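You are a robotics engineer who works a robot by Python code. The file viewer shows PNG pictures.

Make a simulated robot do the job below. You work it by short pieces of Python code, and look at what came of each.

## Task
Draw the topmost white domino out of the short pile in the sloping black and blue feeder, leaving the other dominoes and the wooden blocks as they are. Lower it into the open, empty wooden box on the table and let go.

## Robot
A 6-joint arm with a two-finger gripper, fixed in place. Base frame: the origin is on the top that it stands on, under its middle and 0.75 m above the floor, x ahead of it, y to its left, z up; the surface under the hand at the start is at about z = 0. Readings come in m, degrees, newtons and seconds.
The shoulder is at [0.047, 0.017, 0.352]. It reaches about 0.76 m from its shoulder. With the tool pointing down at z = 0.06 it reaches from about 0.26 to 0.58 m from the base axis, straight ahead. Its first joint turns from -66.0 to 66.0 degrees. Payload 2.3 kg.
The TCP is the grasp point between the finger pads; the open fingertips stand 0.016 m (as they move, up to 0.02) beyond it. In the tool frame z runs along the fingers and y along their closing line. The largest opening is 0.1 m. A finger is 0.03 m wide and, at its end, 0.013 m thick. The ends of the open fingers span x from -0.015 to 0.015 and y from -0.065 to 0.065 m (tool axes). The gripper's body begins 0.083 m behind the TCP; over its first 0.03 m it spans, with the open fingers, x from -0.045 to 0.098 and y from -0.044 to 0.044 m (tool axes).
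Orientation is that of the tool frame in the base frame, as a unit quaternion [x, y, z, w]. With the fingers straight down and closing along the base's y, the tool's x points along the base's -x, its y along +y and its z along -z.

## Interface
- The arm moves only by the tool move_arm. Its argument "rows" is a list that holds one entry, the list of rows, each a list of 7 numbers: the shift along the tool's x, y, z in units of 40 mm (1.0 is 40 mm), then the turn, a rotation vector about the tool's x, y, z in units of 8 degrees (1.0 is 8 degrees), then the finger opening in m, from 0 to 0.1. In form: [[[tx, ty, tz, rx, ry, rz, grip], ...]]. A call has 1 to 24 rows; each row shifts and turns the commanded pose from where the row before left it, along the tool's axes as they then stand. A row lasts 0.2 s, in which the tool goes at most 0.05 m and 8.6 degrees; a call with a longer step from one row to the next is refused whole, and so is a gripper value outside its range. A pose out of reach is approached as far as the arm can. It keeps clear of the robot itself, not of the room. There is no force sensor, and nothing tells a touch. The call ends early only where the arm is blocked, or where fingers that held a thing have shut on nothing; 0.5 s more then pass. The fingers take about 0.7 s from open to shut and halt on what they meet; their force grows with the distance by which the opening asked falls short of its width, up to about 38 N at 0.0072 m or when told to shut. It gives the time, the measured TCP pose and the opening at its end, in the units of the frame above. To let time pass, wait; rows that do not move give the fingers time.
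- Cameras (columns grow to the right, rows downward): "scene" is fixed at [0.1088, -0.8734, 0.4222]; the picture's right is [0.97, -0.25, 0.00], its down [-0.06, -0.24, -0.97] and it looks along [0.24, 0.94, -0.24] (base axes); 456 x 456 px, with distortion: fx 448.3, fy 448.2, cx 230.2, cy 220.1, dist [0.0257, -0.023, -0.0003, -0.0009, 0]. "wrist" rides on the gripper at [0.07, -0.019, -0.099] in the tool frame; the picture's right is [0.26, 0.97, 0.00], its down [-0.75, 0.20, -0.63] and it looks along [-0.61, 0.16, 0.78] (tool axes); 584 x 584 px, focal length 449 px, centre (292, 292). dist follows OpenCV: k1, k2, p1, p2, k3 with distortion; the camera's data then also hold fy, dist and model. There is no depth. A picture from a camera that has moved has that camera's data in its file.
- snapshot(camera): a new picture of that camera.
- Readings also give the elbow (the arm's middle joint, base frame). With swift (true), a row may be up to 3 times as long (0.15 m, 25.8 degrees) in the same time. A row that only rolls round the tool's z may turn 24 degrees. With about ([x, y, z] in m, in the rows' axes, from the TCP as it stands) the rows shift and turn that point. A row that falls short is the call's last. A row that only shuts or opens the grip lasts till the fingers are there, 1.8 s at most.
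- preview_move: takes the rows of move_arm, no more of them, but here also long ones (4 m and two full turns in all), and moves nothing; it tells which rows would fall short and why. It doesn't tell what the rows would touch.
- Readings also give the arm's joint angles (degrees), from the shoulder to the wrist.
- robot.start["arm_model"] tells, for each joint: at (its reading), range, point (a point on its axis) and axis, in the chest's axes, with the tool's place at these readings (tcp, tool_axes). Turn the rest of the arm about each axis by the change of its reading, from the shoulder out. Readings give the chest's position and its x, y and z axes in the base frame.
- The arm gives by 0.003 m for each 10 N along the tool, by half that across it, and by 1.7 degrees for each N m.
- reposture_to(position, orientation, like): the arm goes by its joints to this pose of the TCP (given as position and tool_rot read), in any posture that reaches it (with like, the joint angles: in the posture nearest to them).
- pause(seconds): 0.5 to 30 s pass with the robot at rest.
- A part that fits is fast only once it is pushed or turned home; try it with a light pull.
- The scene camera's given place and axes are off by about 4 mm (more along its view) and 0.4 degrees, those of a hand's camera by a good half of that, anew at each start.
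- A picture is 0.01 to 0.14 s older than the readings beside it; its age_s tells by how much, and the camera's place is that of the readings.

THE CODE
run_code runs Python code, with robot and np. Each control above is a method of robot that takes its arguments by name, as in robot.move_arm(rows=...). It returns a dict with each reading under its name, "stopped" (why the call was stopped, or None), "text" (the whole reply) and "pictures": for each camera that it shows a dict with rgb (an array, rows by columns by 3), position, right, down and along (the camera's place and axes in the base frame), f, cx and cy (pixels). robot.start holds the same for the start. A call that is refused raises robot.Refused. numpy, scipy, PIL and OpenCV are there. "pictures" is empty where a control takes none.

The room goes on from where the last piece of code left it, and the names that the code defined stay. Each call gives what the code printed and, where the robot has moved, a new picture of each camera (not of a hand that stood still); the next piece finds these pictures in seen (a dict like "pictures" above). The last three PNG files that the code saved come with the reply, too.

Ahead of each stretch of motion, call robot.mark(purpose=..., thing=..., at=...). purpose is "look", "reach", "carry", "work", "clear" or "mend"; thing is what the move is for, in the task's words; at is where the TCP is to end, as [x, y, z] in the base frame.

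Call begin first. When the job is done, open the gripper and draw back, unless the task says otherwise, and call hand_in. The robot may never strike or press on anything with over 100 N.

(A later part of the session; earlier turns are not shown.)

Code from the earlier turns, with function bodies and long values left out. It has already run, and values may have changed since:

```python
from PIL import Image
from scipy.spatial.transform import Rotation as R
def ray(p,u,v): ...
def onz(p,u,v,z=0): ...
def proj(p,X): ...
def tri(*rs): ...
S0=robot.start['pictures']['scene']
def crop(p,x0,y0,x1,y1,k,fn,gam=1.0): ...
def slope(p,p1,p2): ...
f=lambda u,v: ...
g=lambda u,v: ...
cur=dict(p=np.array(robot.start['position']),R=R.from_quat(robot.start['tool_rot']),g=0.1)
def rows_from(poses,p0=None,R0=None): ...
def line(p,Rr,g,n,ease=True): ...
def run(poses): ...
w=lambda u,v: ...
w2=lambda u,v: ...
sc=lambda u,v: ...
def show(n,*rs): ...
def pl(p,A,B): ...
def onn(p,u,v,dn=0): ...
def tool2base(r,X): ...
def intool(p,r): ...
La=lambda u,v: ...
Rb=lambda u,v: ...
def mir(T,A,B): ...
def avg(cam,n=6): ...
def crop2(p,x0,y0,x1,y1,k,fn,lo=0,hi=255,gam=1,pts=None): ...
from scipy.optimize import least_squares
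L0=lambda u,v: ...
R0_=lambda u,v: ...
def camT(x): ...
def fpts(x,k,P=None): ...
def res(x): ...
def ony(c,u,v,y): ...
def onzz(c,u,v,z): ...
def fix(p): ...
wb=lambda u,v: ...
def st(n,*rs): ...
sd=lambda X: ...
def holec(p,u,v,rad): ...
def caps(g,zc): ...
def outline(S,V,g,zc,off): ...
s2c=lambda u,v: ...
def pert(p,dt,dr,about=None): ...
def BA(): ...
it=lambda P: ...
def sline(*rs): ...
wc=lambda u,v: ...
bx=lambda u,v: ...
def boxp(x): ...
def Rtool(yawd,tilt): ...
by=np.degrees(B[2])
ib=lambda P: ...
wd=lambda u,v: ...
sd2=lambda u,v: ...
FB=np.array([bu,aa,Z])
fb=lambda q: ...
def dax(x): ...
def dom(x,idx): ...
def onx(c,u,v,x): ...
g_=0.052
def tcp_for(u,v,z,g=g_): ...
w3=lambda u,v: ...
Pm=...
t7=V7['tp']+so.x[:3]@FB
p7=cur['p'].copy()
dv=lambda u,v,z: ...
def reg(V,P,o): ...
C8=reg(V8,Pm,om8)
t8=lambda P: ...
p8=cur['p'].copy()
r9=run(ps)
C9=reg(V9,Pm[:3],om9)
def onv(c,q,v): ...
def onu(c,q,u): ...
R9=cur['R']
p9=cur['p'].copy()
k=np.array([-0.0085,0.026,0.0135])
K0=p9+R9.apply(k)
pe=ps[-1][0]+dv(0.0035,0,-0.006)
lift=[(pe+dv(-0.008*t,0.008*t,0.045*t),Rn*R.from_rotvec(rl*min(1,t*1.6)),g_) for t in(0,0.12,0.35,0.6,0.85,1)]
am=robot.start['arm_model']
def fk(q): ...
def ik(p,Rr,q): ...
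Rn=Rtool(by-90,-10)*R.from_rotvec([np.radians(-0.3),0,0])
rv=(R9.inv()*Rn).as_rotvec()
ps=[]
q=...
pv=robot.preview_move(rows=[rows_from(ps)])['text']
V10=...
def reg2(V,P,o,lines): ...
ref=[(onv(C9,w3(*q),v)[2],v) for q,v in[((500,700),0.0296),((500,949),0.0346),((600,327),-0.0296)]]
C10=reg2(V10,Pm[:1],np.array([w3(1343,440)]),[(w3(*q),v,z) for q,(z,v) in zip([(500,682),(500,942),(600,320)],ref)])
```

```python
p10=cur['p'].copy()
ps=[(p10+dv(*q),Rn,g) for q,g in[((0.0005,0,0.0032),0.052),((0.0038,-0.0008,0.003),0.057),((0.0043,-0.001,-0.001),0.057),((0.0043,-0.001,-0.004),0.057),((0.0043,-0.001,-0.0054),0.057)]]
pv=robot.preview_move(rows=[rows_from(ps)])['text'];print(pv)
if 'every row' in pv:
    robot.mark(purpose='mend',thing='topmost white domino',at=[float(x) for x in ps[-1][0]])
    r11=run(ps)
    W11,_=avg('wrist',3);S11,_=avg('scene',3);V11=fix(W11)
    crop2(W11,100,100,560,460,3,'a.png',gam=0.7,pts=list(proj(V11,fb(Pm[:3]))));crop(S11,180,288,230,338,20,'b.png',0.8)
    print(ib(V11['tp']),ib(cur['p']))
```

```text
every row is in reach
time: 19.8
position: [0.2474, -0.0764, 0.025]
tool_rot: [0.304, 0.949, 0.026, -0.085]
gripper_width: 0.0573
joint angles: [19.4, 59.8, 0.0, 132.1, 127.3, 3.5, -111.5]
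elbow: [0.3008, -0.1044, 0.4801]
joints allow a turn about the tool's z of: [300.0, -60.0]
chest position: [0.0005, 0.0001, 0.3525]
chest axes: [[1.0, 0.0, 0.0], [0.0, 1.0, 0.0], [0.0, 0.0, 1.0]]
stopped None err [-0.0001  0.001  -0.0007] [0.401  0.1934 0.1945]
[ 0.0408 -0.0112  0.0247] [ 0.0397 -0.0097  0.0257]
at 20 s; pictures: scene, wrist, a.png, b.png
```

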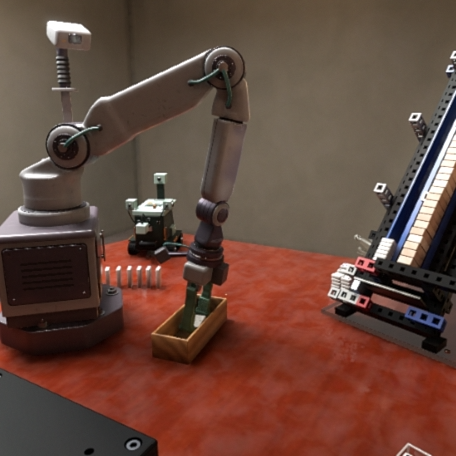

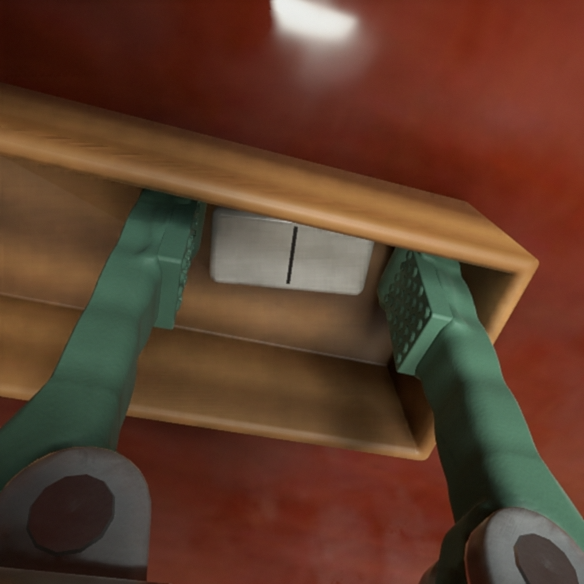

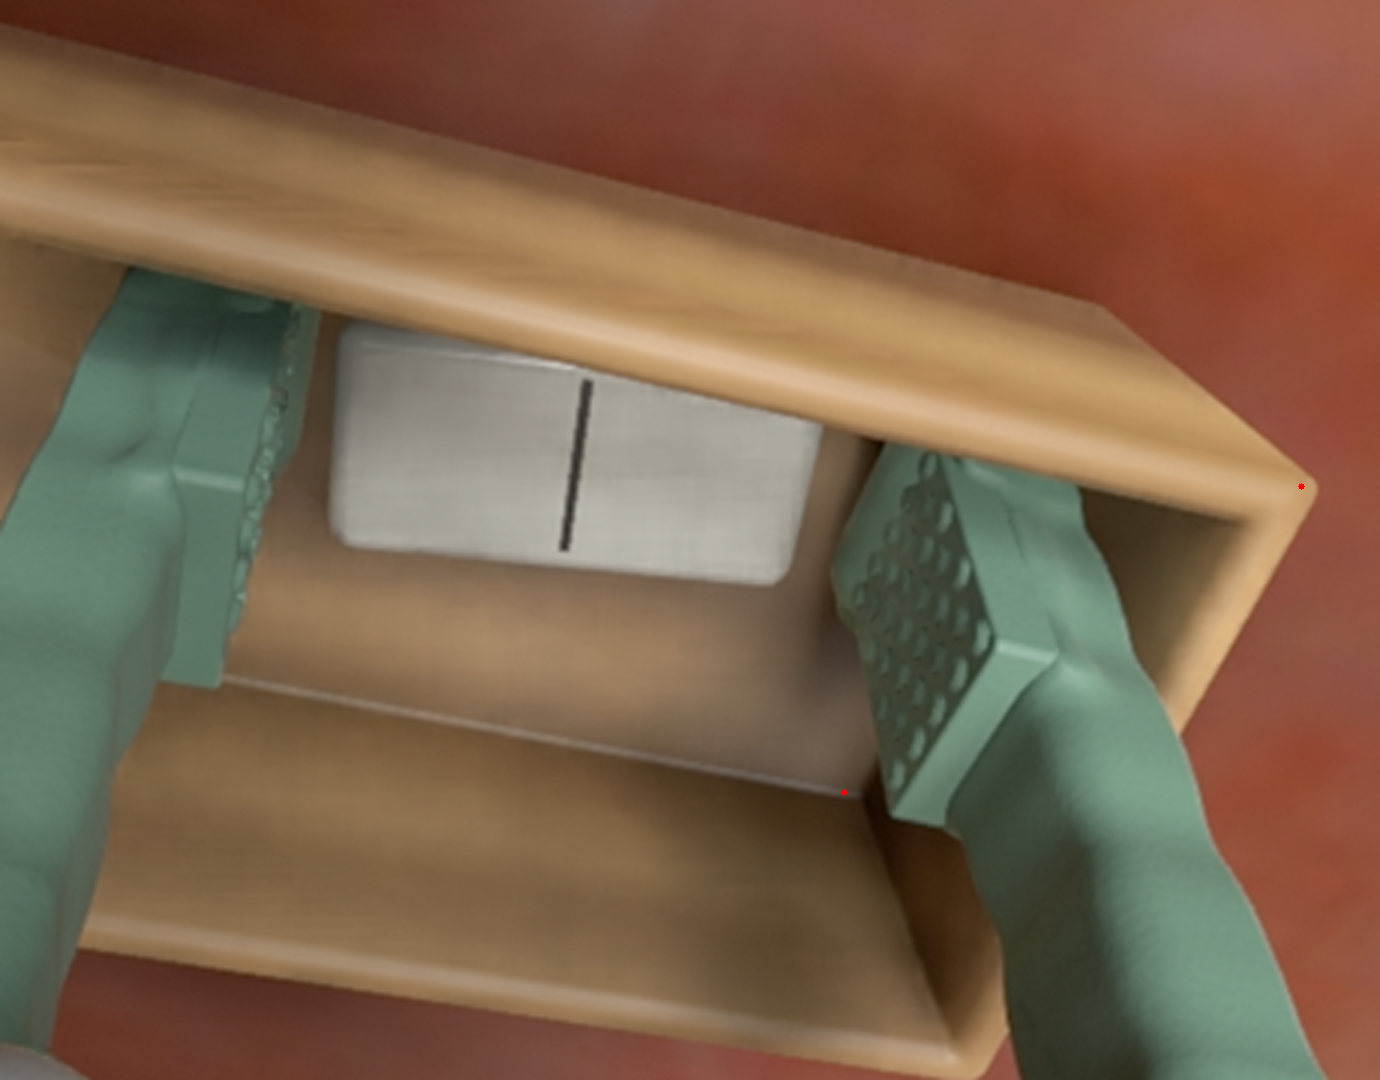

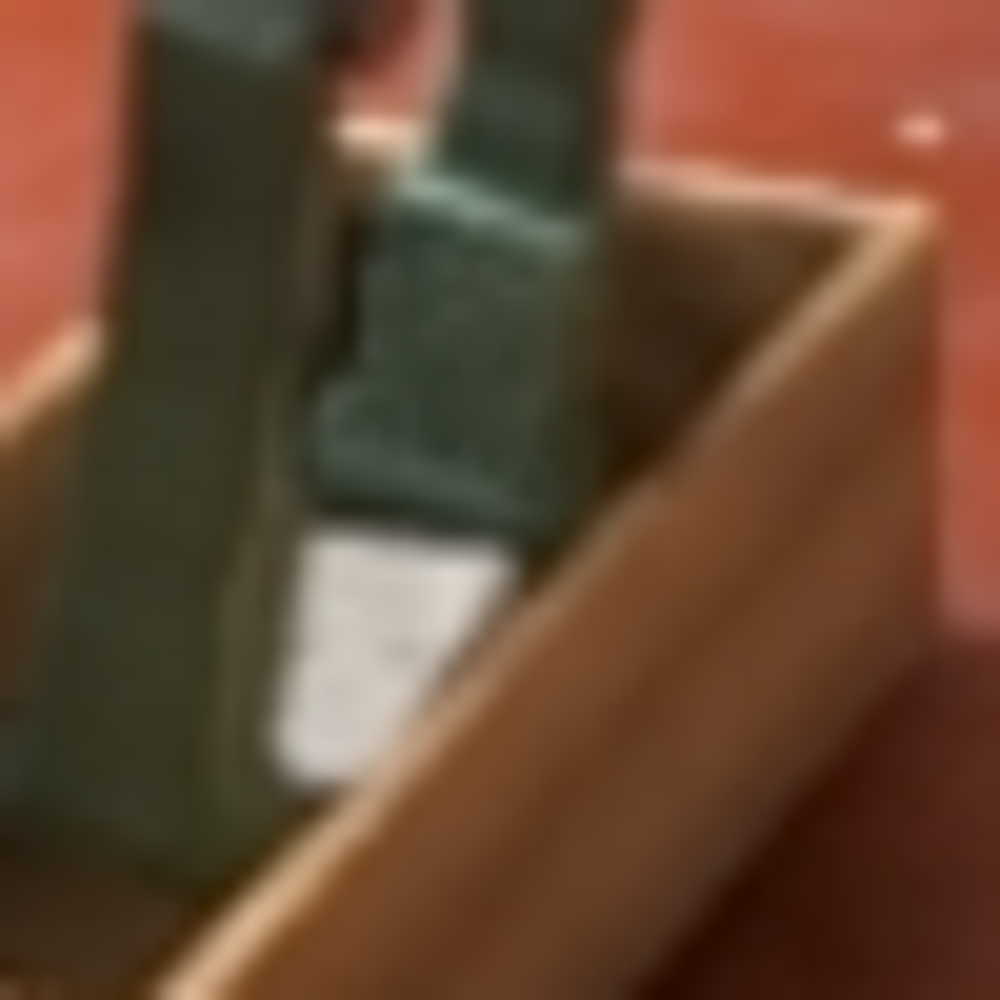

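```python
C11=reg(V11,Pm[:3],np.array([w3(1324,486),w3(981,1085),w3(861,798)]))
for P in ([-0.0085,0.0286,0.0135],[-0.0085,-0.0286,0.0135],[0.0157,0.033,0.0135]):print(P,ib(C11['tp']+C11['tR'].apply(P)))
zl=ib(C11['tp']+C11['tR'].apply([-0.0085,0,0.0135]))[2]
dz=float(np.clip(0.0105-zl,-0.0012,0));print(dz)
p11=cur['p']+dv(-0.0005,0.0002,dz)
robot.mark(purpose='mend',thing='topmost white domino',at=[float(x) for x in p11])
r12=run([(p11,Rn,0.052),(p11,Rn,0.047),(p11,Rn,0.042)])
W12,_=avg('wrist',3);S12,_=avg('scene',3);V12=fix(W12)
crop2(W12,100,100,560,460,3,'a.png',gam=0.7);crop(S12,180,288,230,338,20,'b.png',0.8)
```

```text
[-0.003  -0.0002  0.0014  0.002   0.0012 -0.0008] [ 0.   0.3 -1.1  1.5  1.  -2.3 -1.5 -0.1  0.7  0.7  0.4 -0.3]
[-0.0085, 0.0286, 0.0135] [ 0.0663 -0.0053  0.0113]
[-0.0085, -0.0286, 0.0135] [ 0.0091 -0.0055  0.0114]
[0.0157, 0.033, 0.0135] [ 0.0708 -0.0291  0.0156]
-0.0008397865367480838
time: 21.4
position: [0.2462, -0.0776, 0.0257]
tool_rot: [0.303, 0.949, 0.026, -0.083]
gripper_width: 0.0503
joint angles: [19.7, 59.8, 0.0, 132.4, 133.3, 3.9, -117.8]
elbow: [0.3009, -0.1099, 0.4784]
joints allow a turn about the tool's z of: [300.0, -60.0]
chest position: [0.0005, 0.0001, 0.3525]
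chest axes: [[1.0, 0.0, 0.0], [0.0, 1.0, 0.0], [0.0, 0.0, 1.0]]
stopped None err [-0.0012  0.0003  0.0009] [ 0.3413 -0.0208  0.0792]
at 21 s; pictures: scene, wrist, a.png, b.png
```

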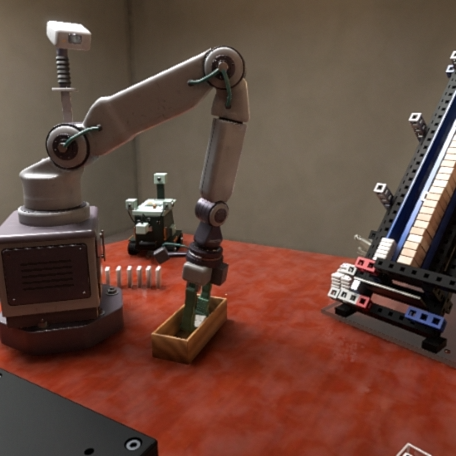

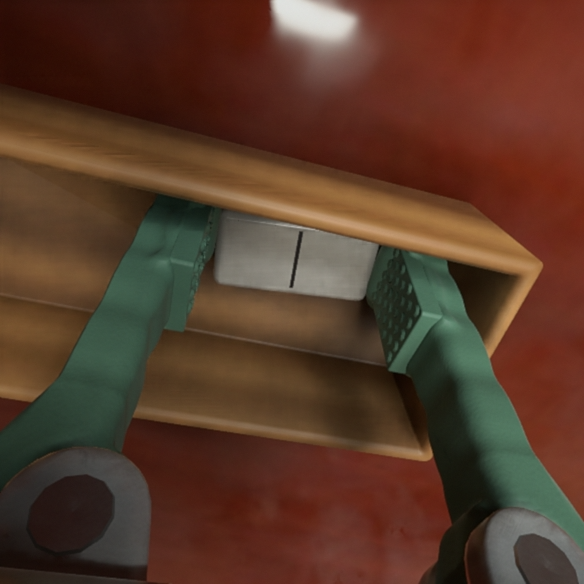

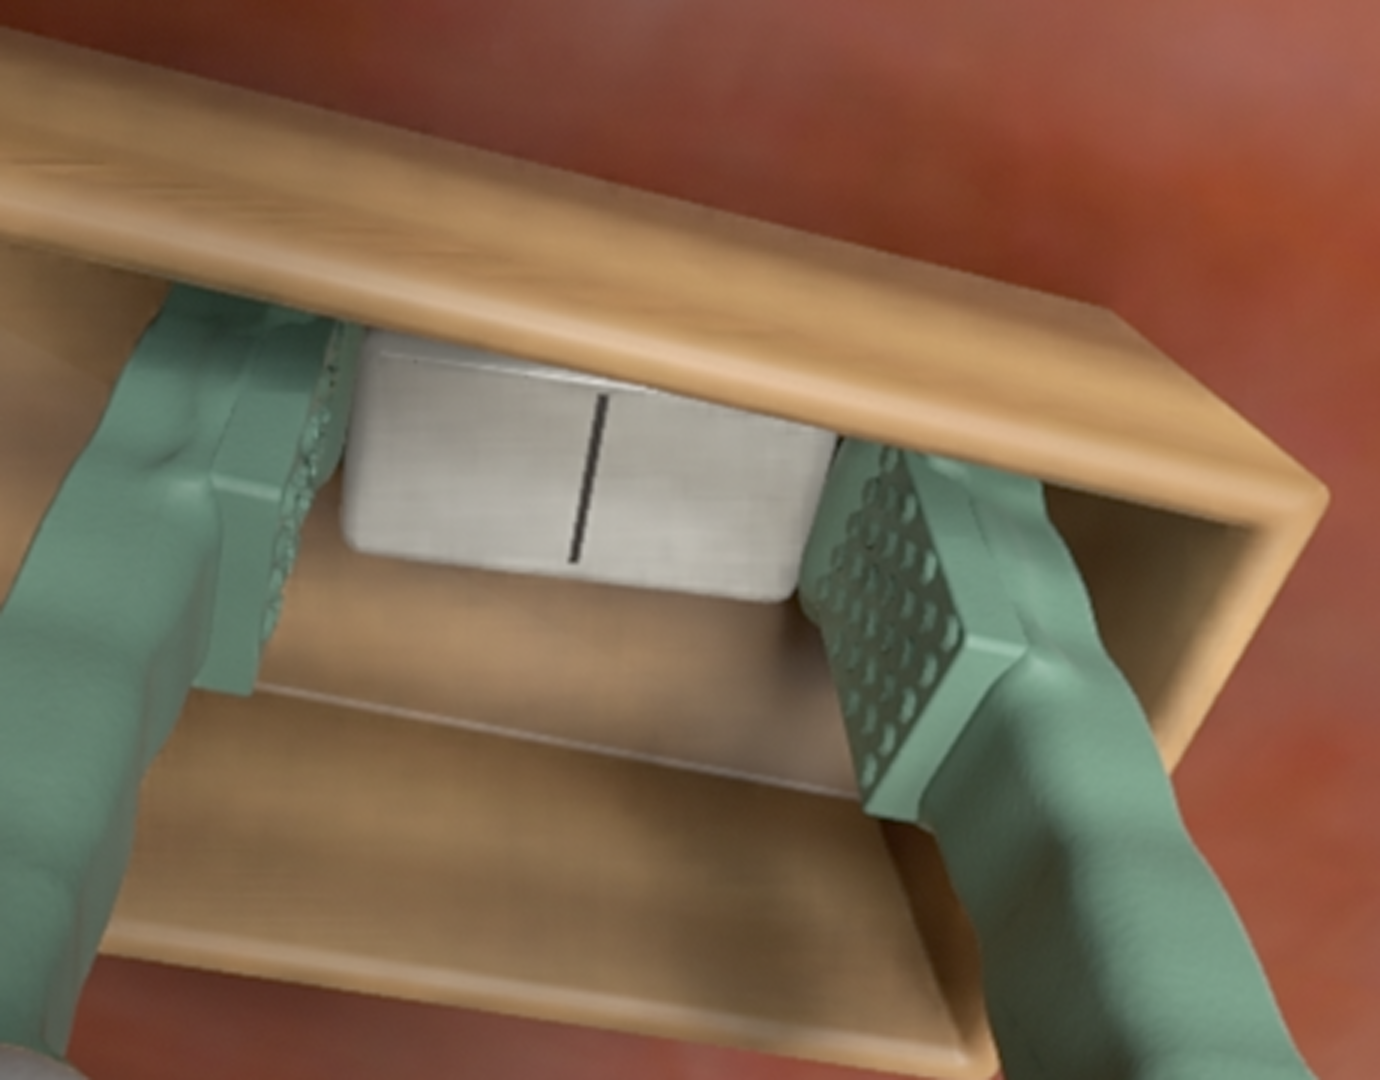

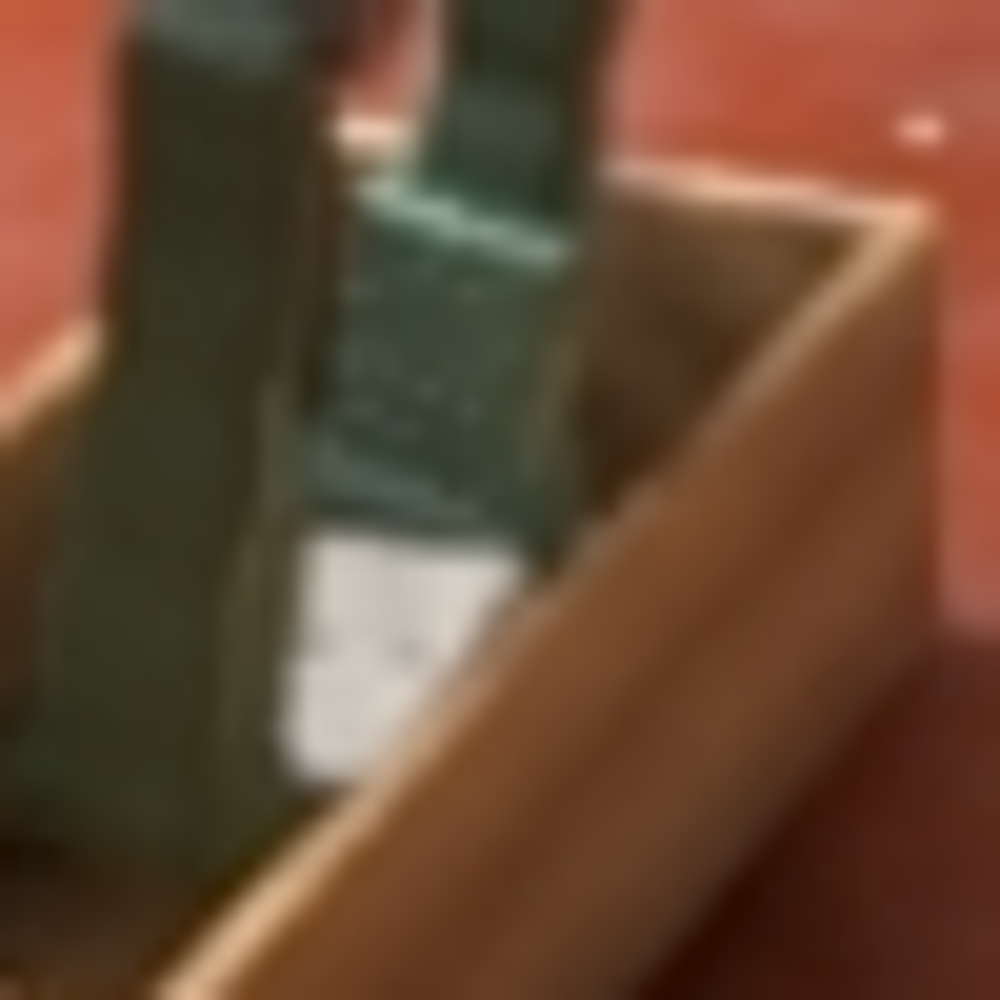

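```python
p12=cur['p'].copy();gq=0.042
ps=[(p12+dv(*q),Rn,gq) for q in[(0,0.0008,0.003),(-0.0005,0.002,0.008),(-0.001,0.003,0.013)]]
robot.mark(purpose='mend',thing='topmost white domino',at=[float(x) for x in ps[-1][0]])
r13=run(ps)
W13,_=avg('wrist',3);S13,_=avg('scene',3)
crop2(W13,100,100,560,460,3,'a.png',gam=0.7);crop(S13,180,288,230,338,20,'b.png',0.8)
```

```text
time: 22.6
position: [0.2474, -0.0802, 0.0372]
tool_rot: [0.304, 0.949, 0.028, -0.081]
gripper_width: 0.0499
joint angles: [20.1, 57.1, 0.0, 133.2, 109.0, 2.9, -93.8]
elbow: [0.295, -0.1068, 0.4901]
joints allow a turn about the tool's z of: [270.0, -110.0]
chest position: [0.0005, 0.0001, 0.3525]
chest axes: [[1.0, 0.0, 0.0], [0.0, 1.0, 0.0], [0.0, 0.0, 1.0]]
stopped None err [-0.0018  0.0003 -0.0006] [ 0.045  -0.1722  0.1625]
at 23 s; pictures: scene, wrist, a.png, b.png
```

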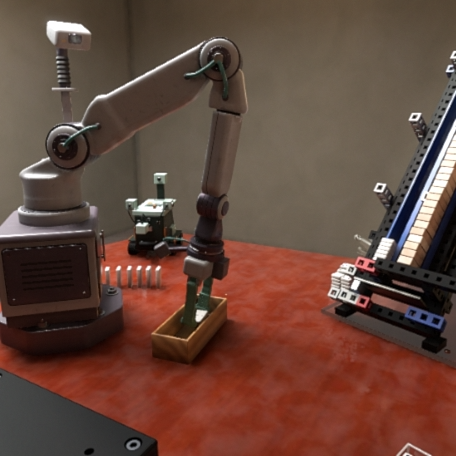

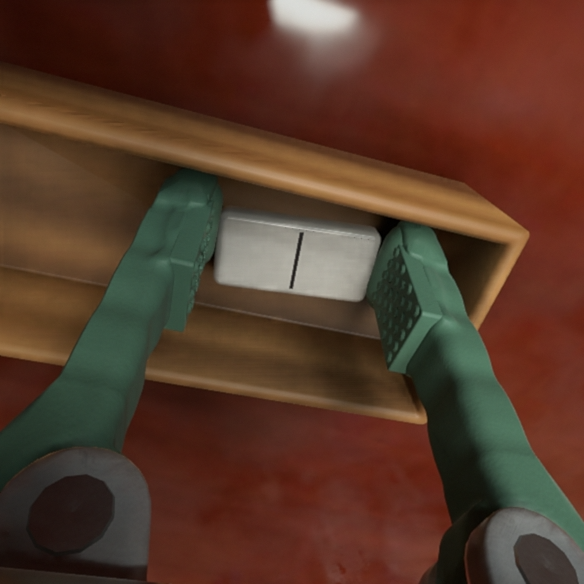

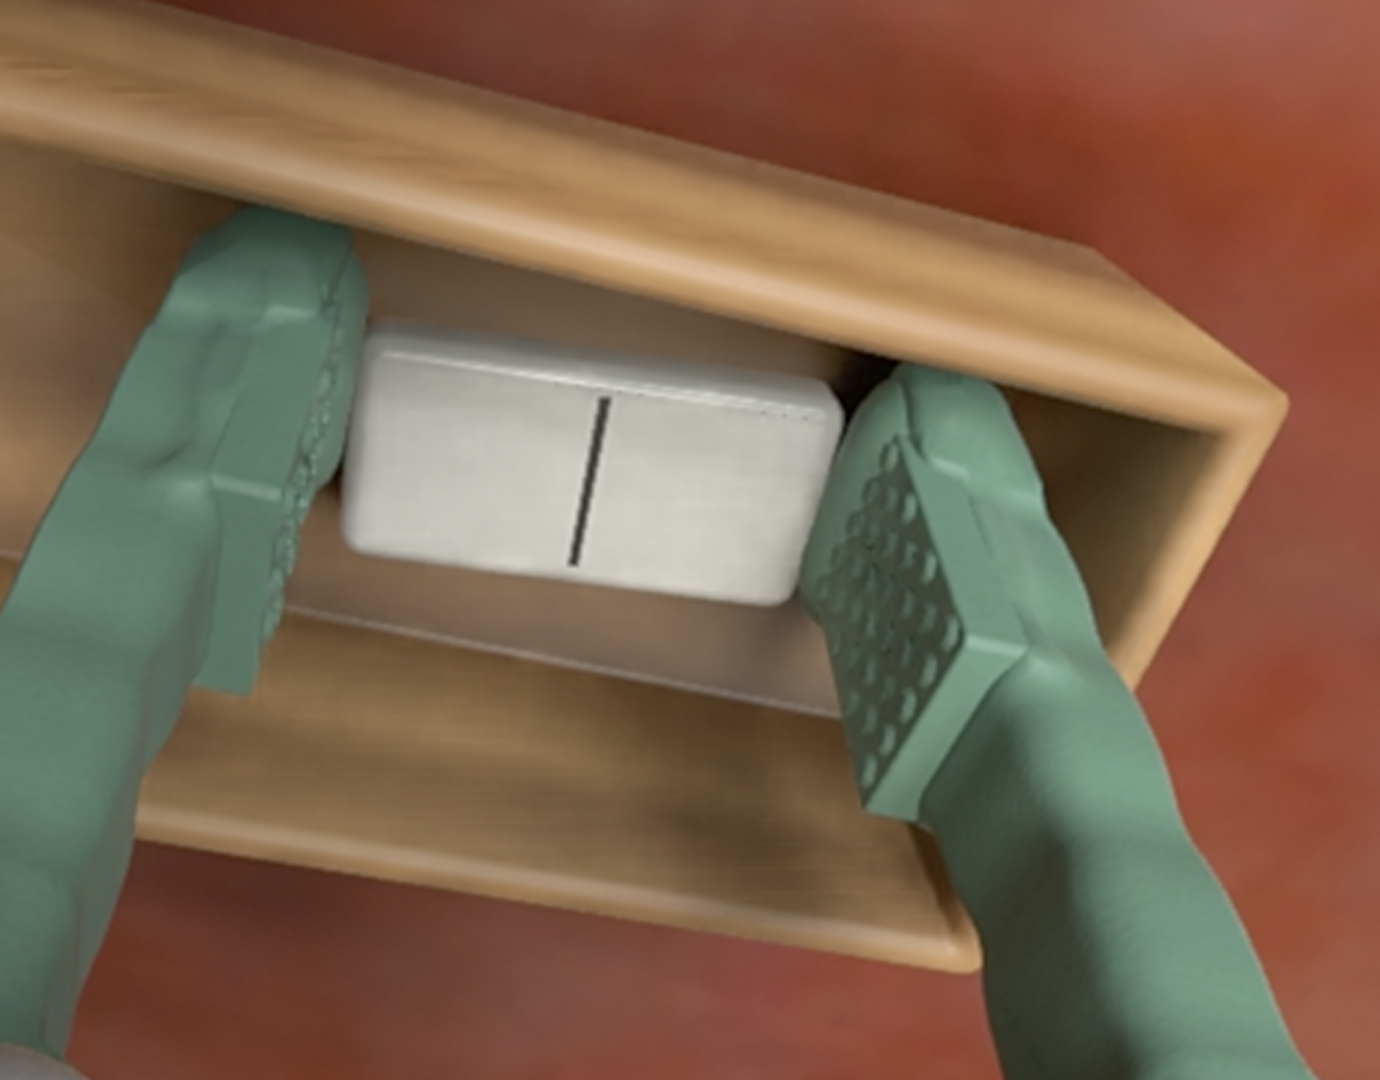

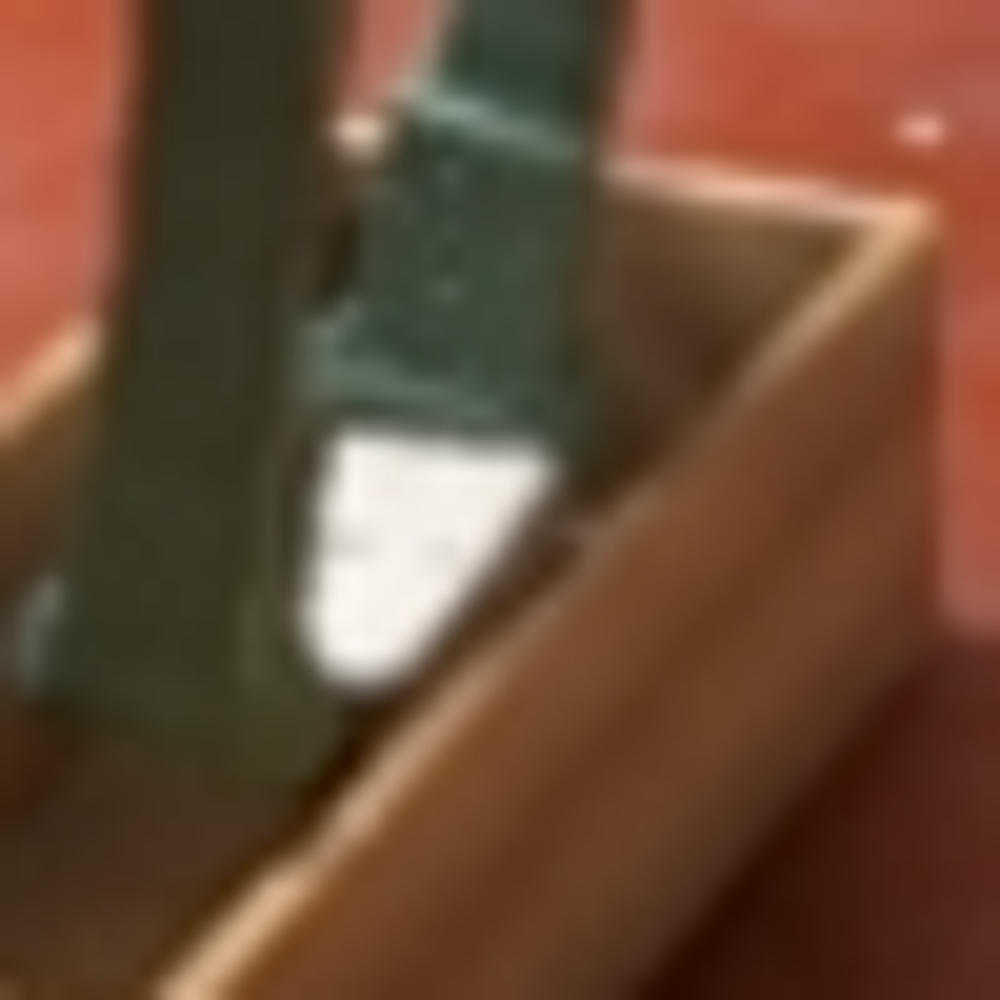

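```python
arc=[(-0.0015,0.004,0.019),(-0.002,0.0055,0.027),(-0.003,0.007,0.036),(-0.005,0.008,0.043),(-0.008,0.0085,0.046),(-0.011,0.0085,0.043),(-0.013,0.0085,0.035),(-0.014,0.0085,0.026),(-0.015,0.0085,0.017),(-0.015,0.0085,0.009),(-0.015,0.0085,0.004),(-0.015,0.0085,0.001)]
ps=[(p12+dv(*q),Rn,gq) for q in arc]
q=np.array(r13['joint angles'])
for p,Rr,_ in ps:
    q=ik(p,Rr,q);print(q.round(1))
print(robot.preview_move(rows=[rows_from(ps)])['text'])
```

```text
[ 20.4  55.9  -0.  133.3  81.    2.9 -66.3]
[ 20.6  54.    0.  133.7  56.2   3.4 -41.6]
[ 20.9  52.   -0.  134.1  38.3   4.5 -24. ]
[ 21.3  50.4   0.  134.5  29.8   5.5 -15.8]
[ 21.8  49.7   0.  134.8  26.7   5.8 -13.3]
[ 22.4  50.4   0.  134.8  28.8   5.2 -16. ]
[ 22.8  52.2  -0.  134.3  37.1   4.1 -24.7]
[ 23.   54.3   0.  133.6  52.2   3.1 -40. ]
[ 23.2  56.3   0.  132.8  75.9   2.5 -63.9]
[ 23.2  58.1   0.  132.1 100.2   2.4 -88.2]
[  23.2   59.2    0.   131.6  113.4    2.6 -101.4]
[  23.2   59.9    0.   131.2  120.1    2.8 -108.1]
every row is in reach
at 23 s; pictures: scene, wrist
```

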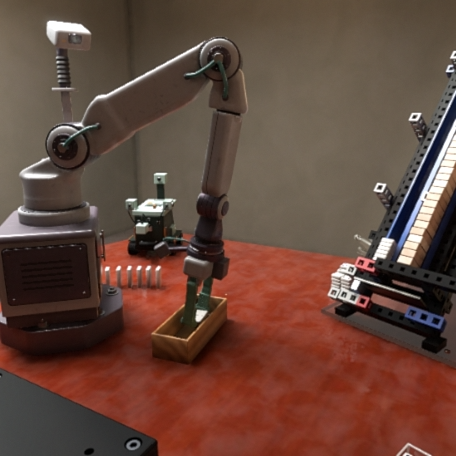

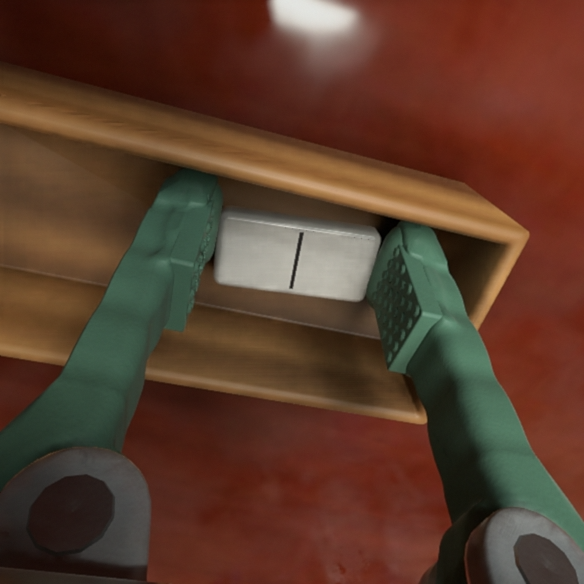

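```python
robot.mark(purpose='carry',thing='topmost white domino',at=[float(x) for x in ps[-1][0]])
r14=run(ps)
W14,_=avg('wrist',3);S14,_=avg('scene',3)
crop2(W14,100,100,560,460,3,'a.png',gam=0.7)
```

```text
time: 25.4
position: [0.2469, -0.0962, 0.0258]
tool_rot: [0.304, 0.948, 0.028, -0.088]
gripper_width: 0.0499
joint angles: [23.1, 59.6, 0.0, 130.4, 79.8, 2.2, -67.5]
elbow: [0.2965, -0.1233, 0.4789]
joints allow a turn about the tool's z of: [290.0, -90.0]
chest position: [0.0005, 0.0001, 0.3525]
chest axes: [[1.0, 0.0, 0.0], [0.0, 1.0, 0.0], [0.0, 0.0, 1.0]]
stopped None err [ 0.0013 -0.0011 -0.    ] [0.2845 0.5986 0.2204]
at 25 s; pictures: scene, wrist, a.png
```

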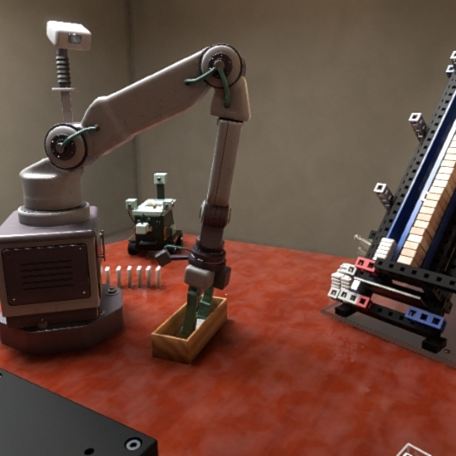

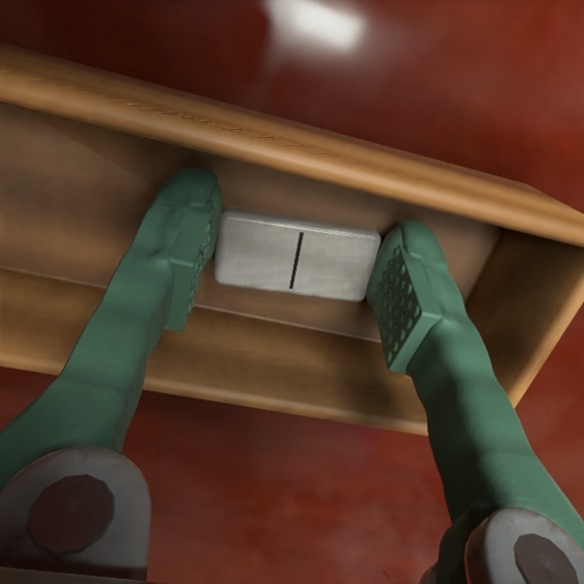

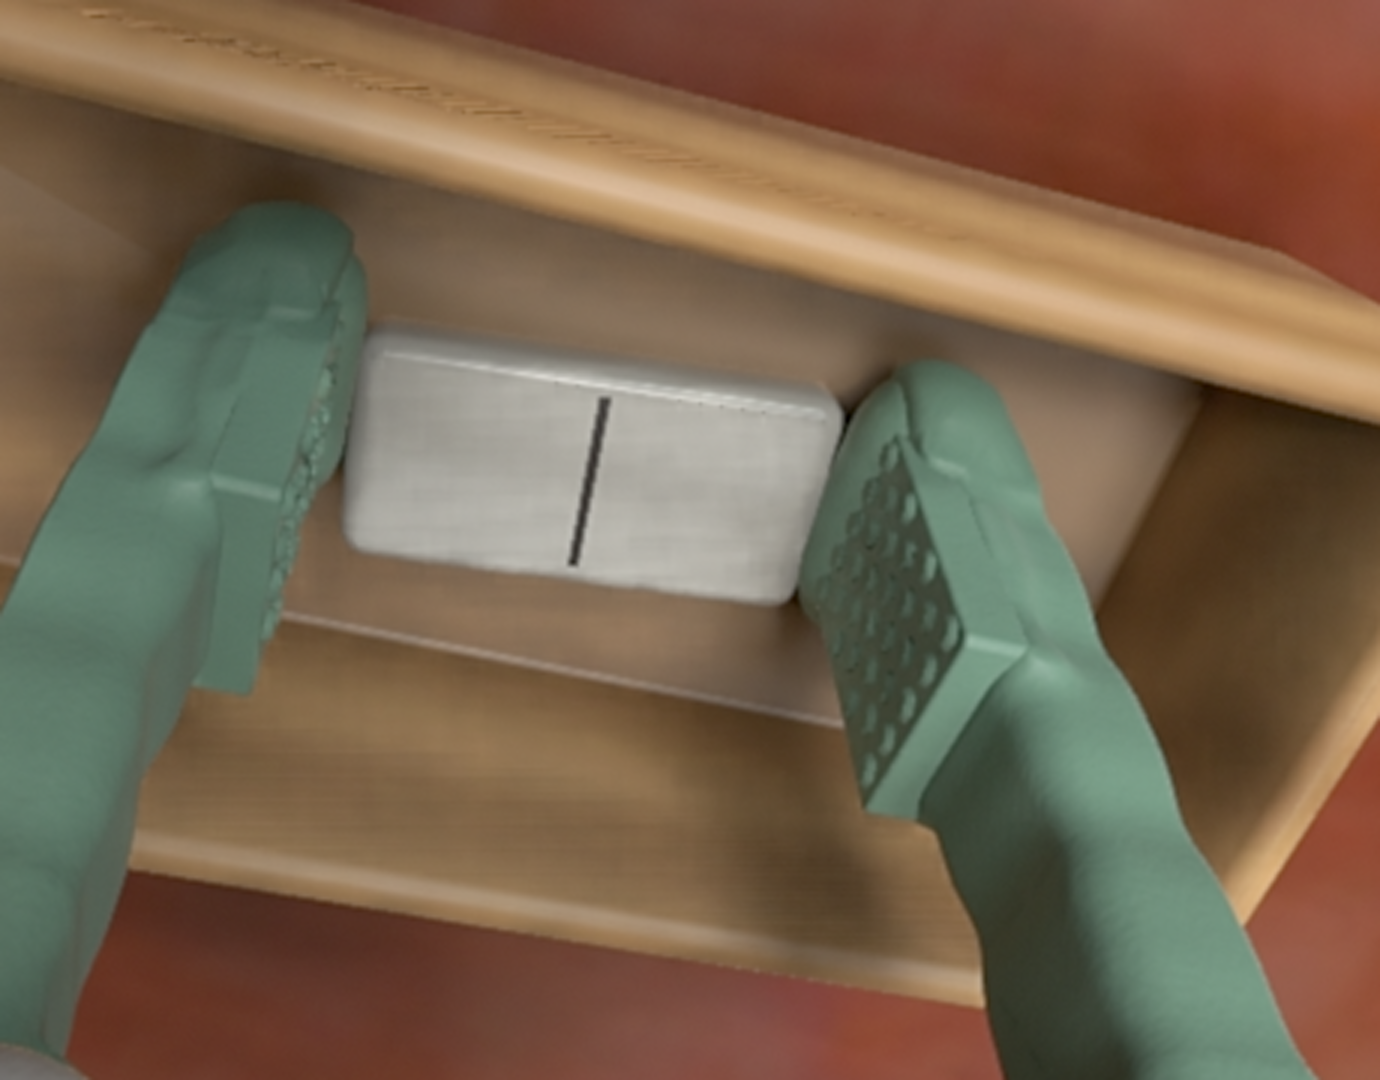

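```python
p14=cur['p'].copy()
ps=[(p14+dv(0,0,z),Rn,g) for z,g in[(0,0.065),(0.006,0.065),(0.016,0.065),(0.032,0.068),(0.055,0.075),(0.082,0.088),(0.11,0.1),(0.13,0.1),(0.14,0.1)]]
pv=robot.preview_move(rows=[rows_from(ps)])['text'];print(pv)
if 'every row' in pv:
    robot.mark(purpose='clear',thing='topmost white domino',at=[float(x) for x in ps[-1][0]])
    r15=run(ps)
    S15,_=avg('scene',3)
    Image.fromarray(np.hstack([S0['rgb'][150:380,300:456],S15['rgb'][150:380,300:456].astype(np.uint8)])).resize((1248,920),Image.BICUBIC).save('a.png')
    Image.fromarray(np.hstack([S0['rgb'][160:380,95:251],S15['rgb'][160:380,95:251].astype(np.uint8)])).resize((1248,880),Image.BICUBIC).save('b.png')
```

```text
every row is in reach
time: 28.2
position: [0.2456, -0.0931, 0.1674]
tool_rot: [0.302, 0.949, 0.027, -0.083]
gripper_width: 0.0994
joint angles: [22.8, 27.2, 0.0, 137.4, 5.4, 25.2, 7.5]
elbow: [0.1926, -0.0806, 0.6023]
joints allow a turn about the tool's z of: [160.0, -180.0]
chest position: [0.0005, 0.0001, 0.3525]
chest axes: [[1.0, 0.0, 0.0], [0.0, 1.0, 0.0], [0.0, 0.0, 1.0]]
stopped None err [-0.      0.002   0.0016] [ 0.242   0.0172 -0.039 ]
at 28 s; pictures: scene, wrist, a.png, b.png
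```

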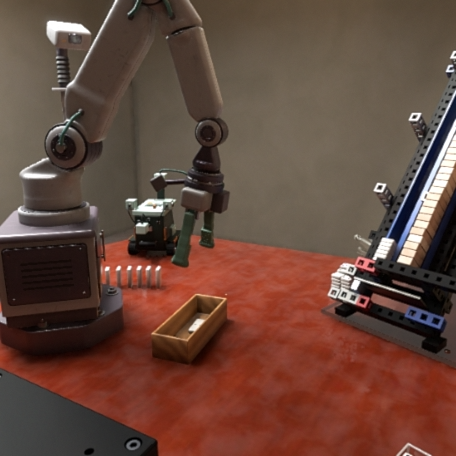

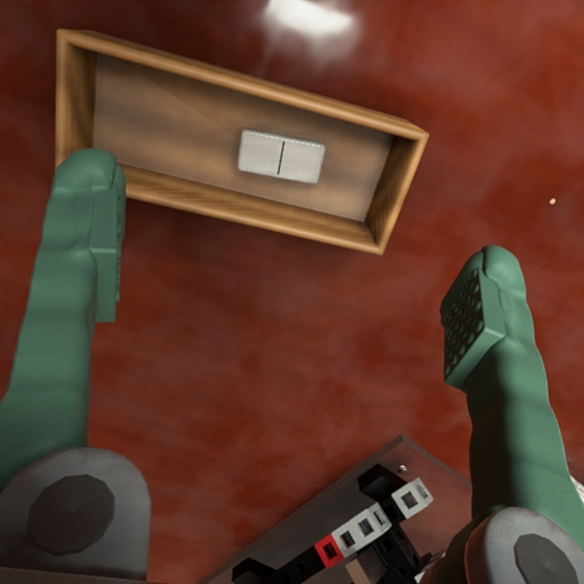

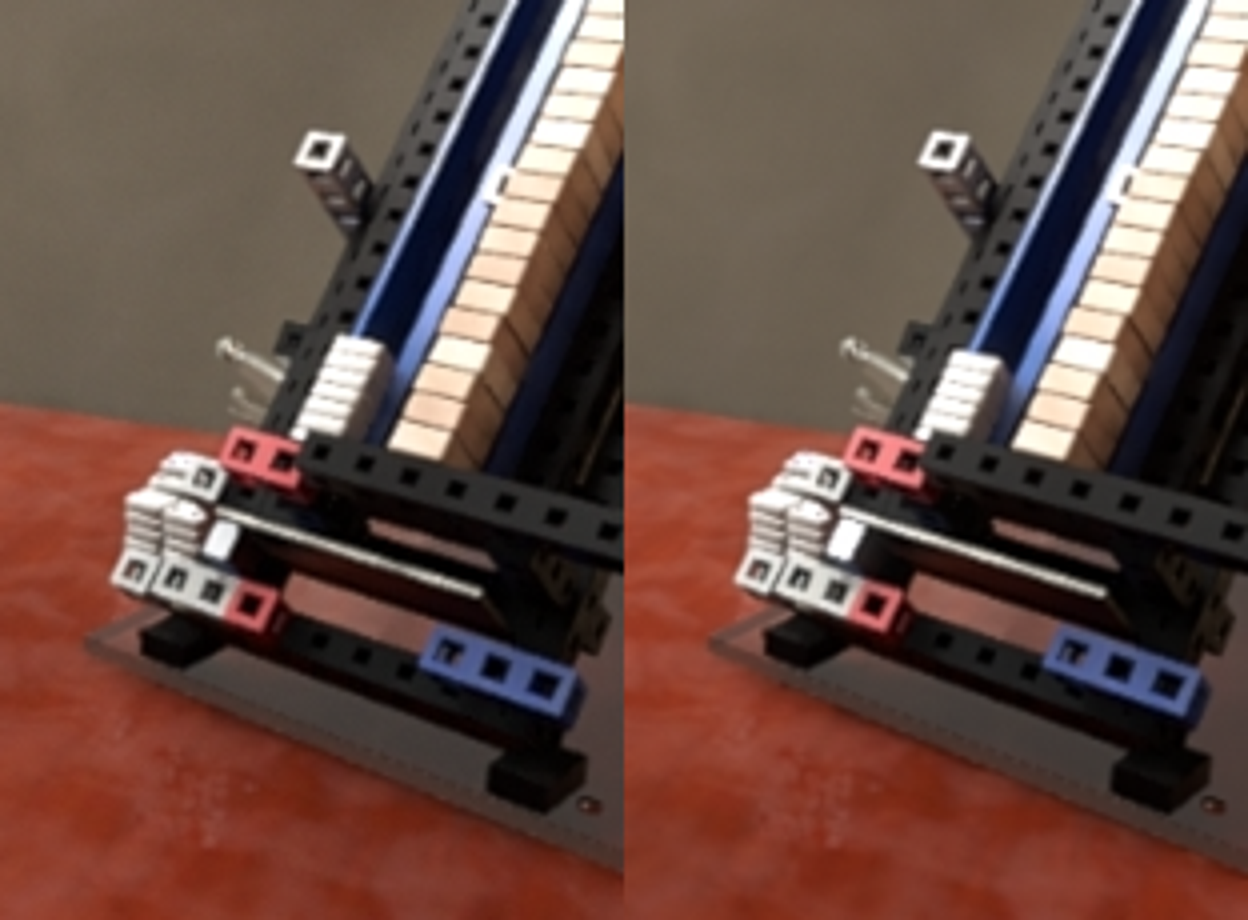

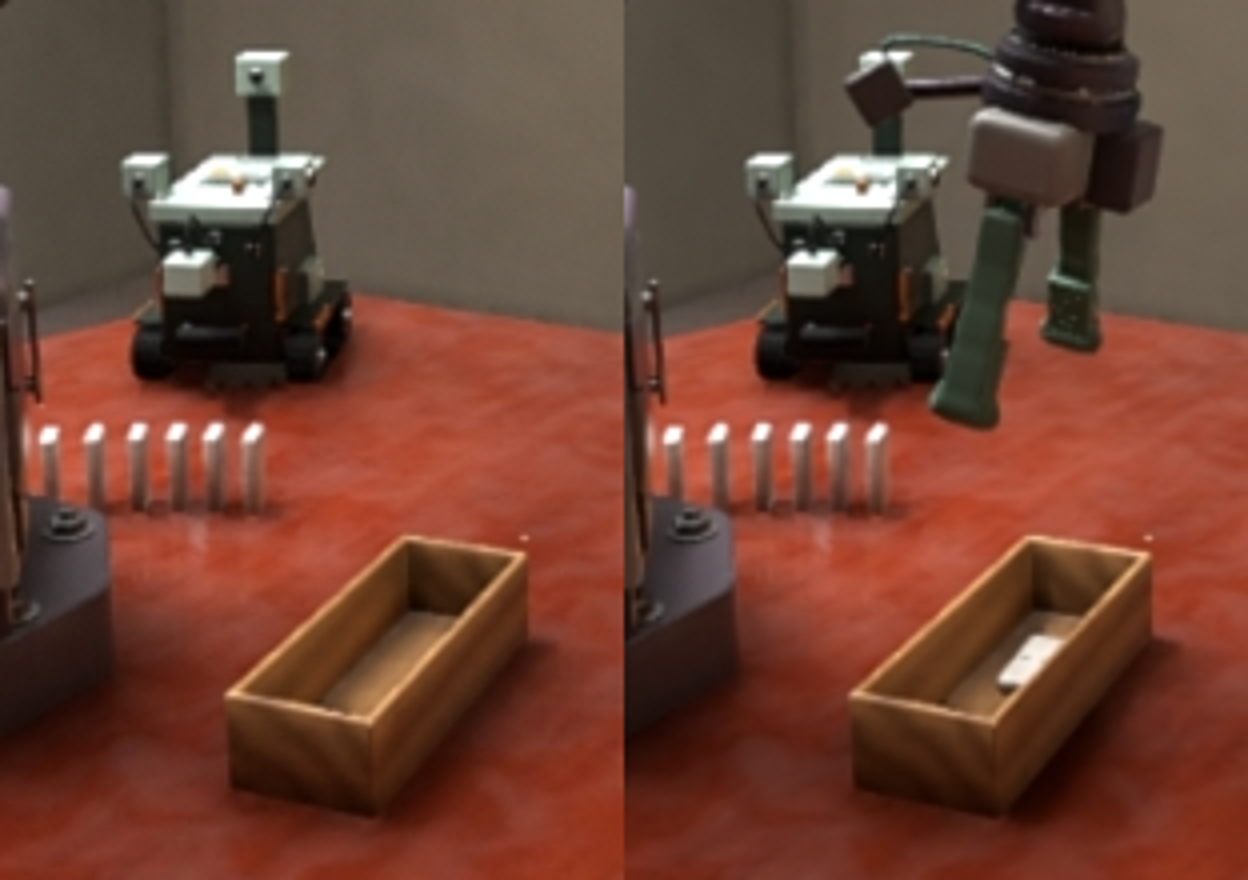

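Request:
hand_in()

```text
Handed in.
```

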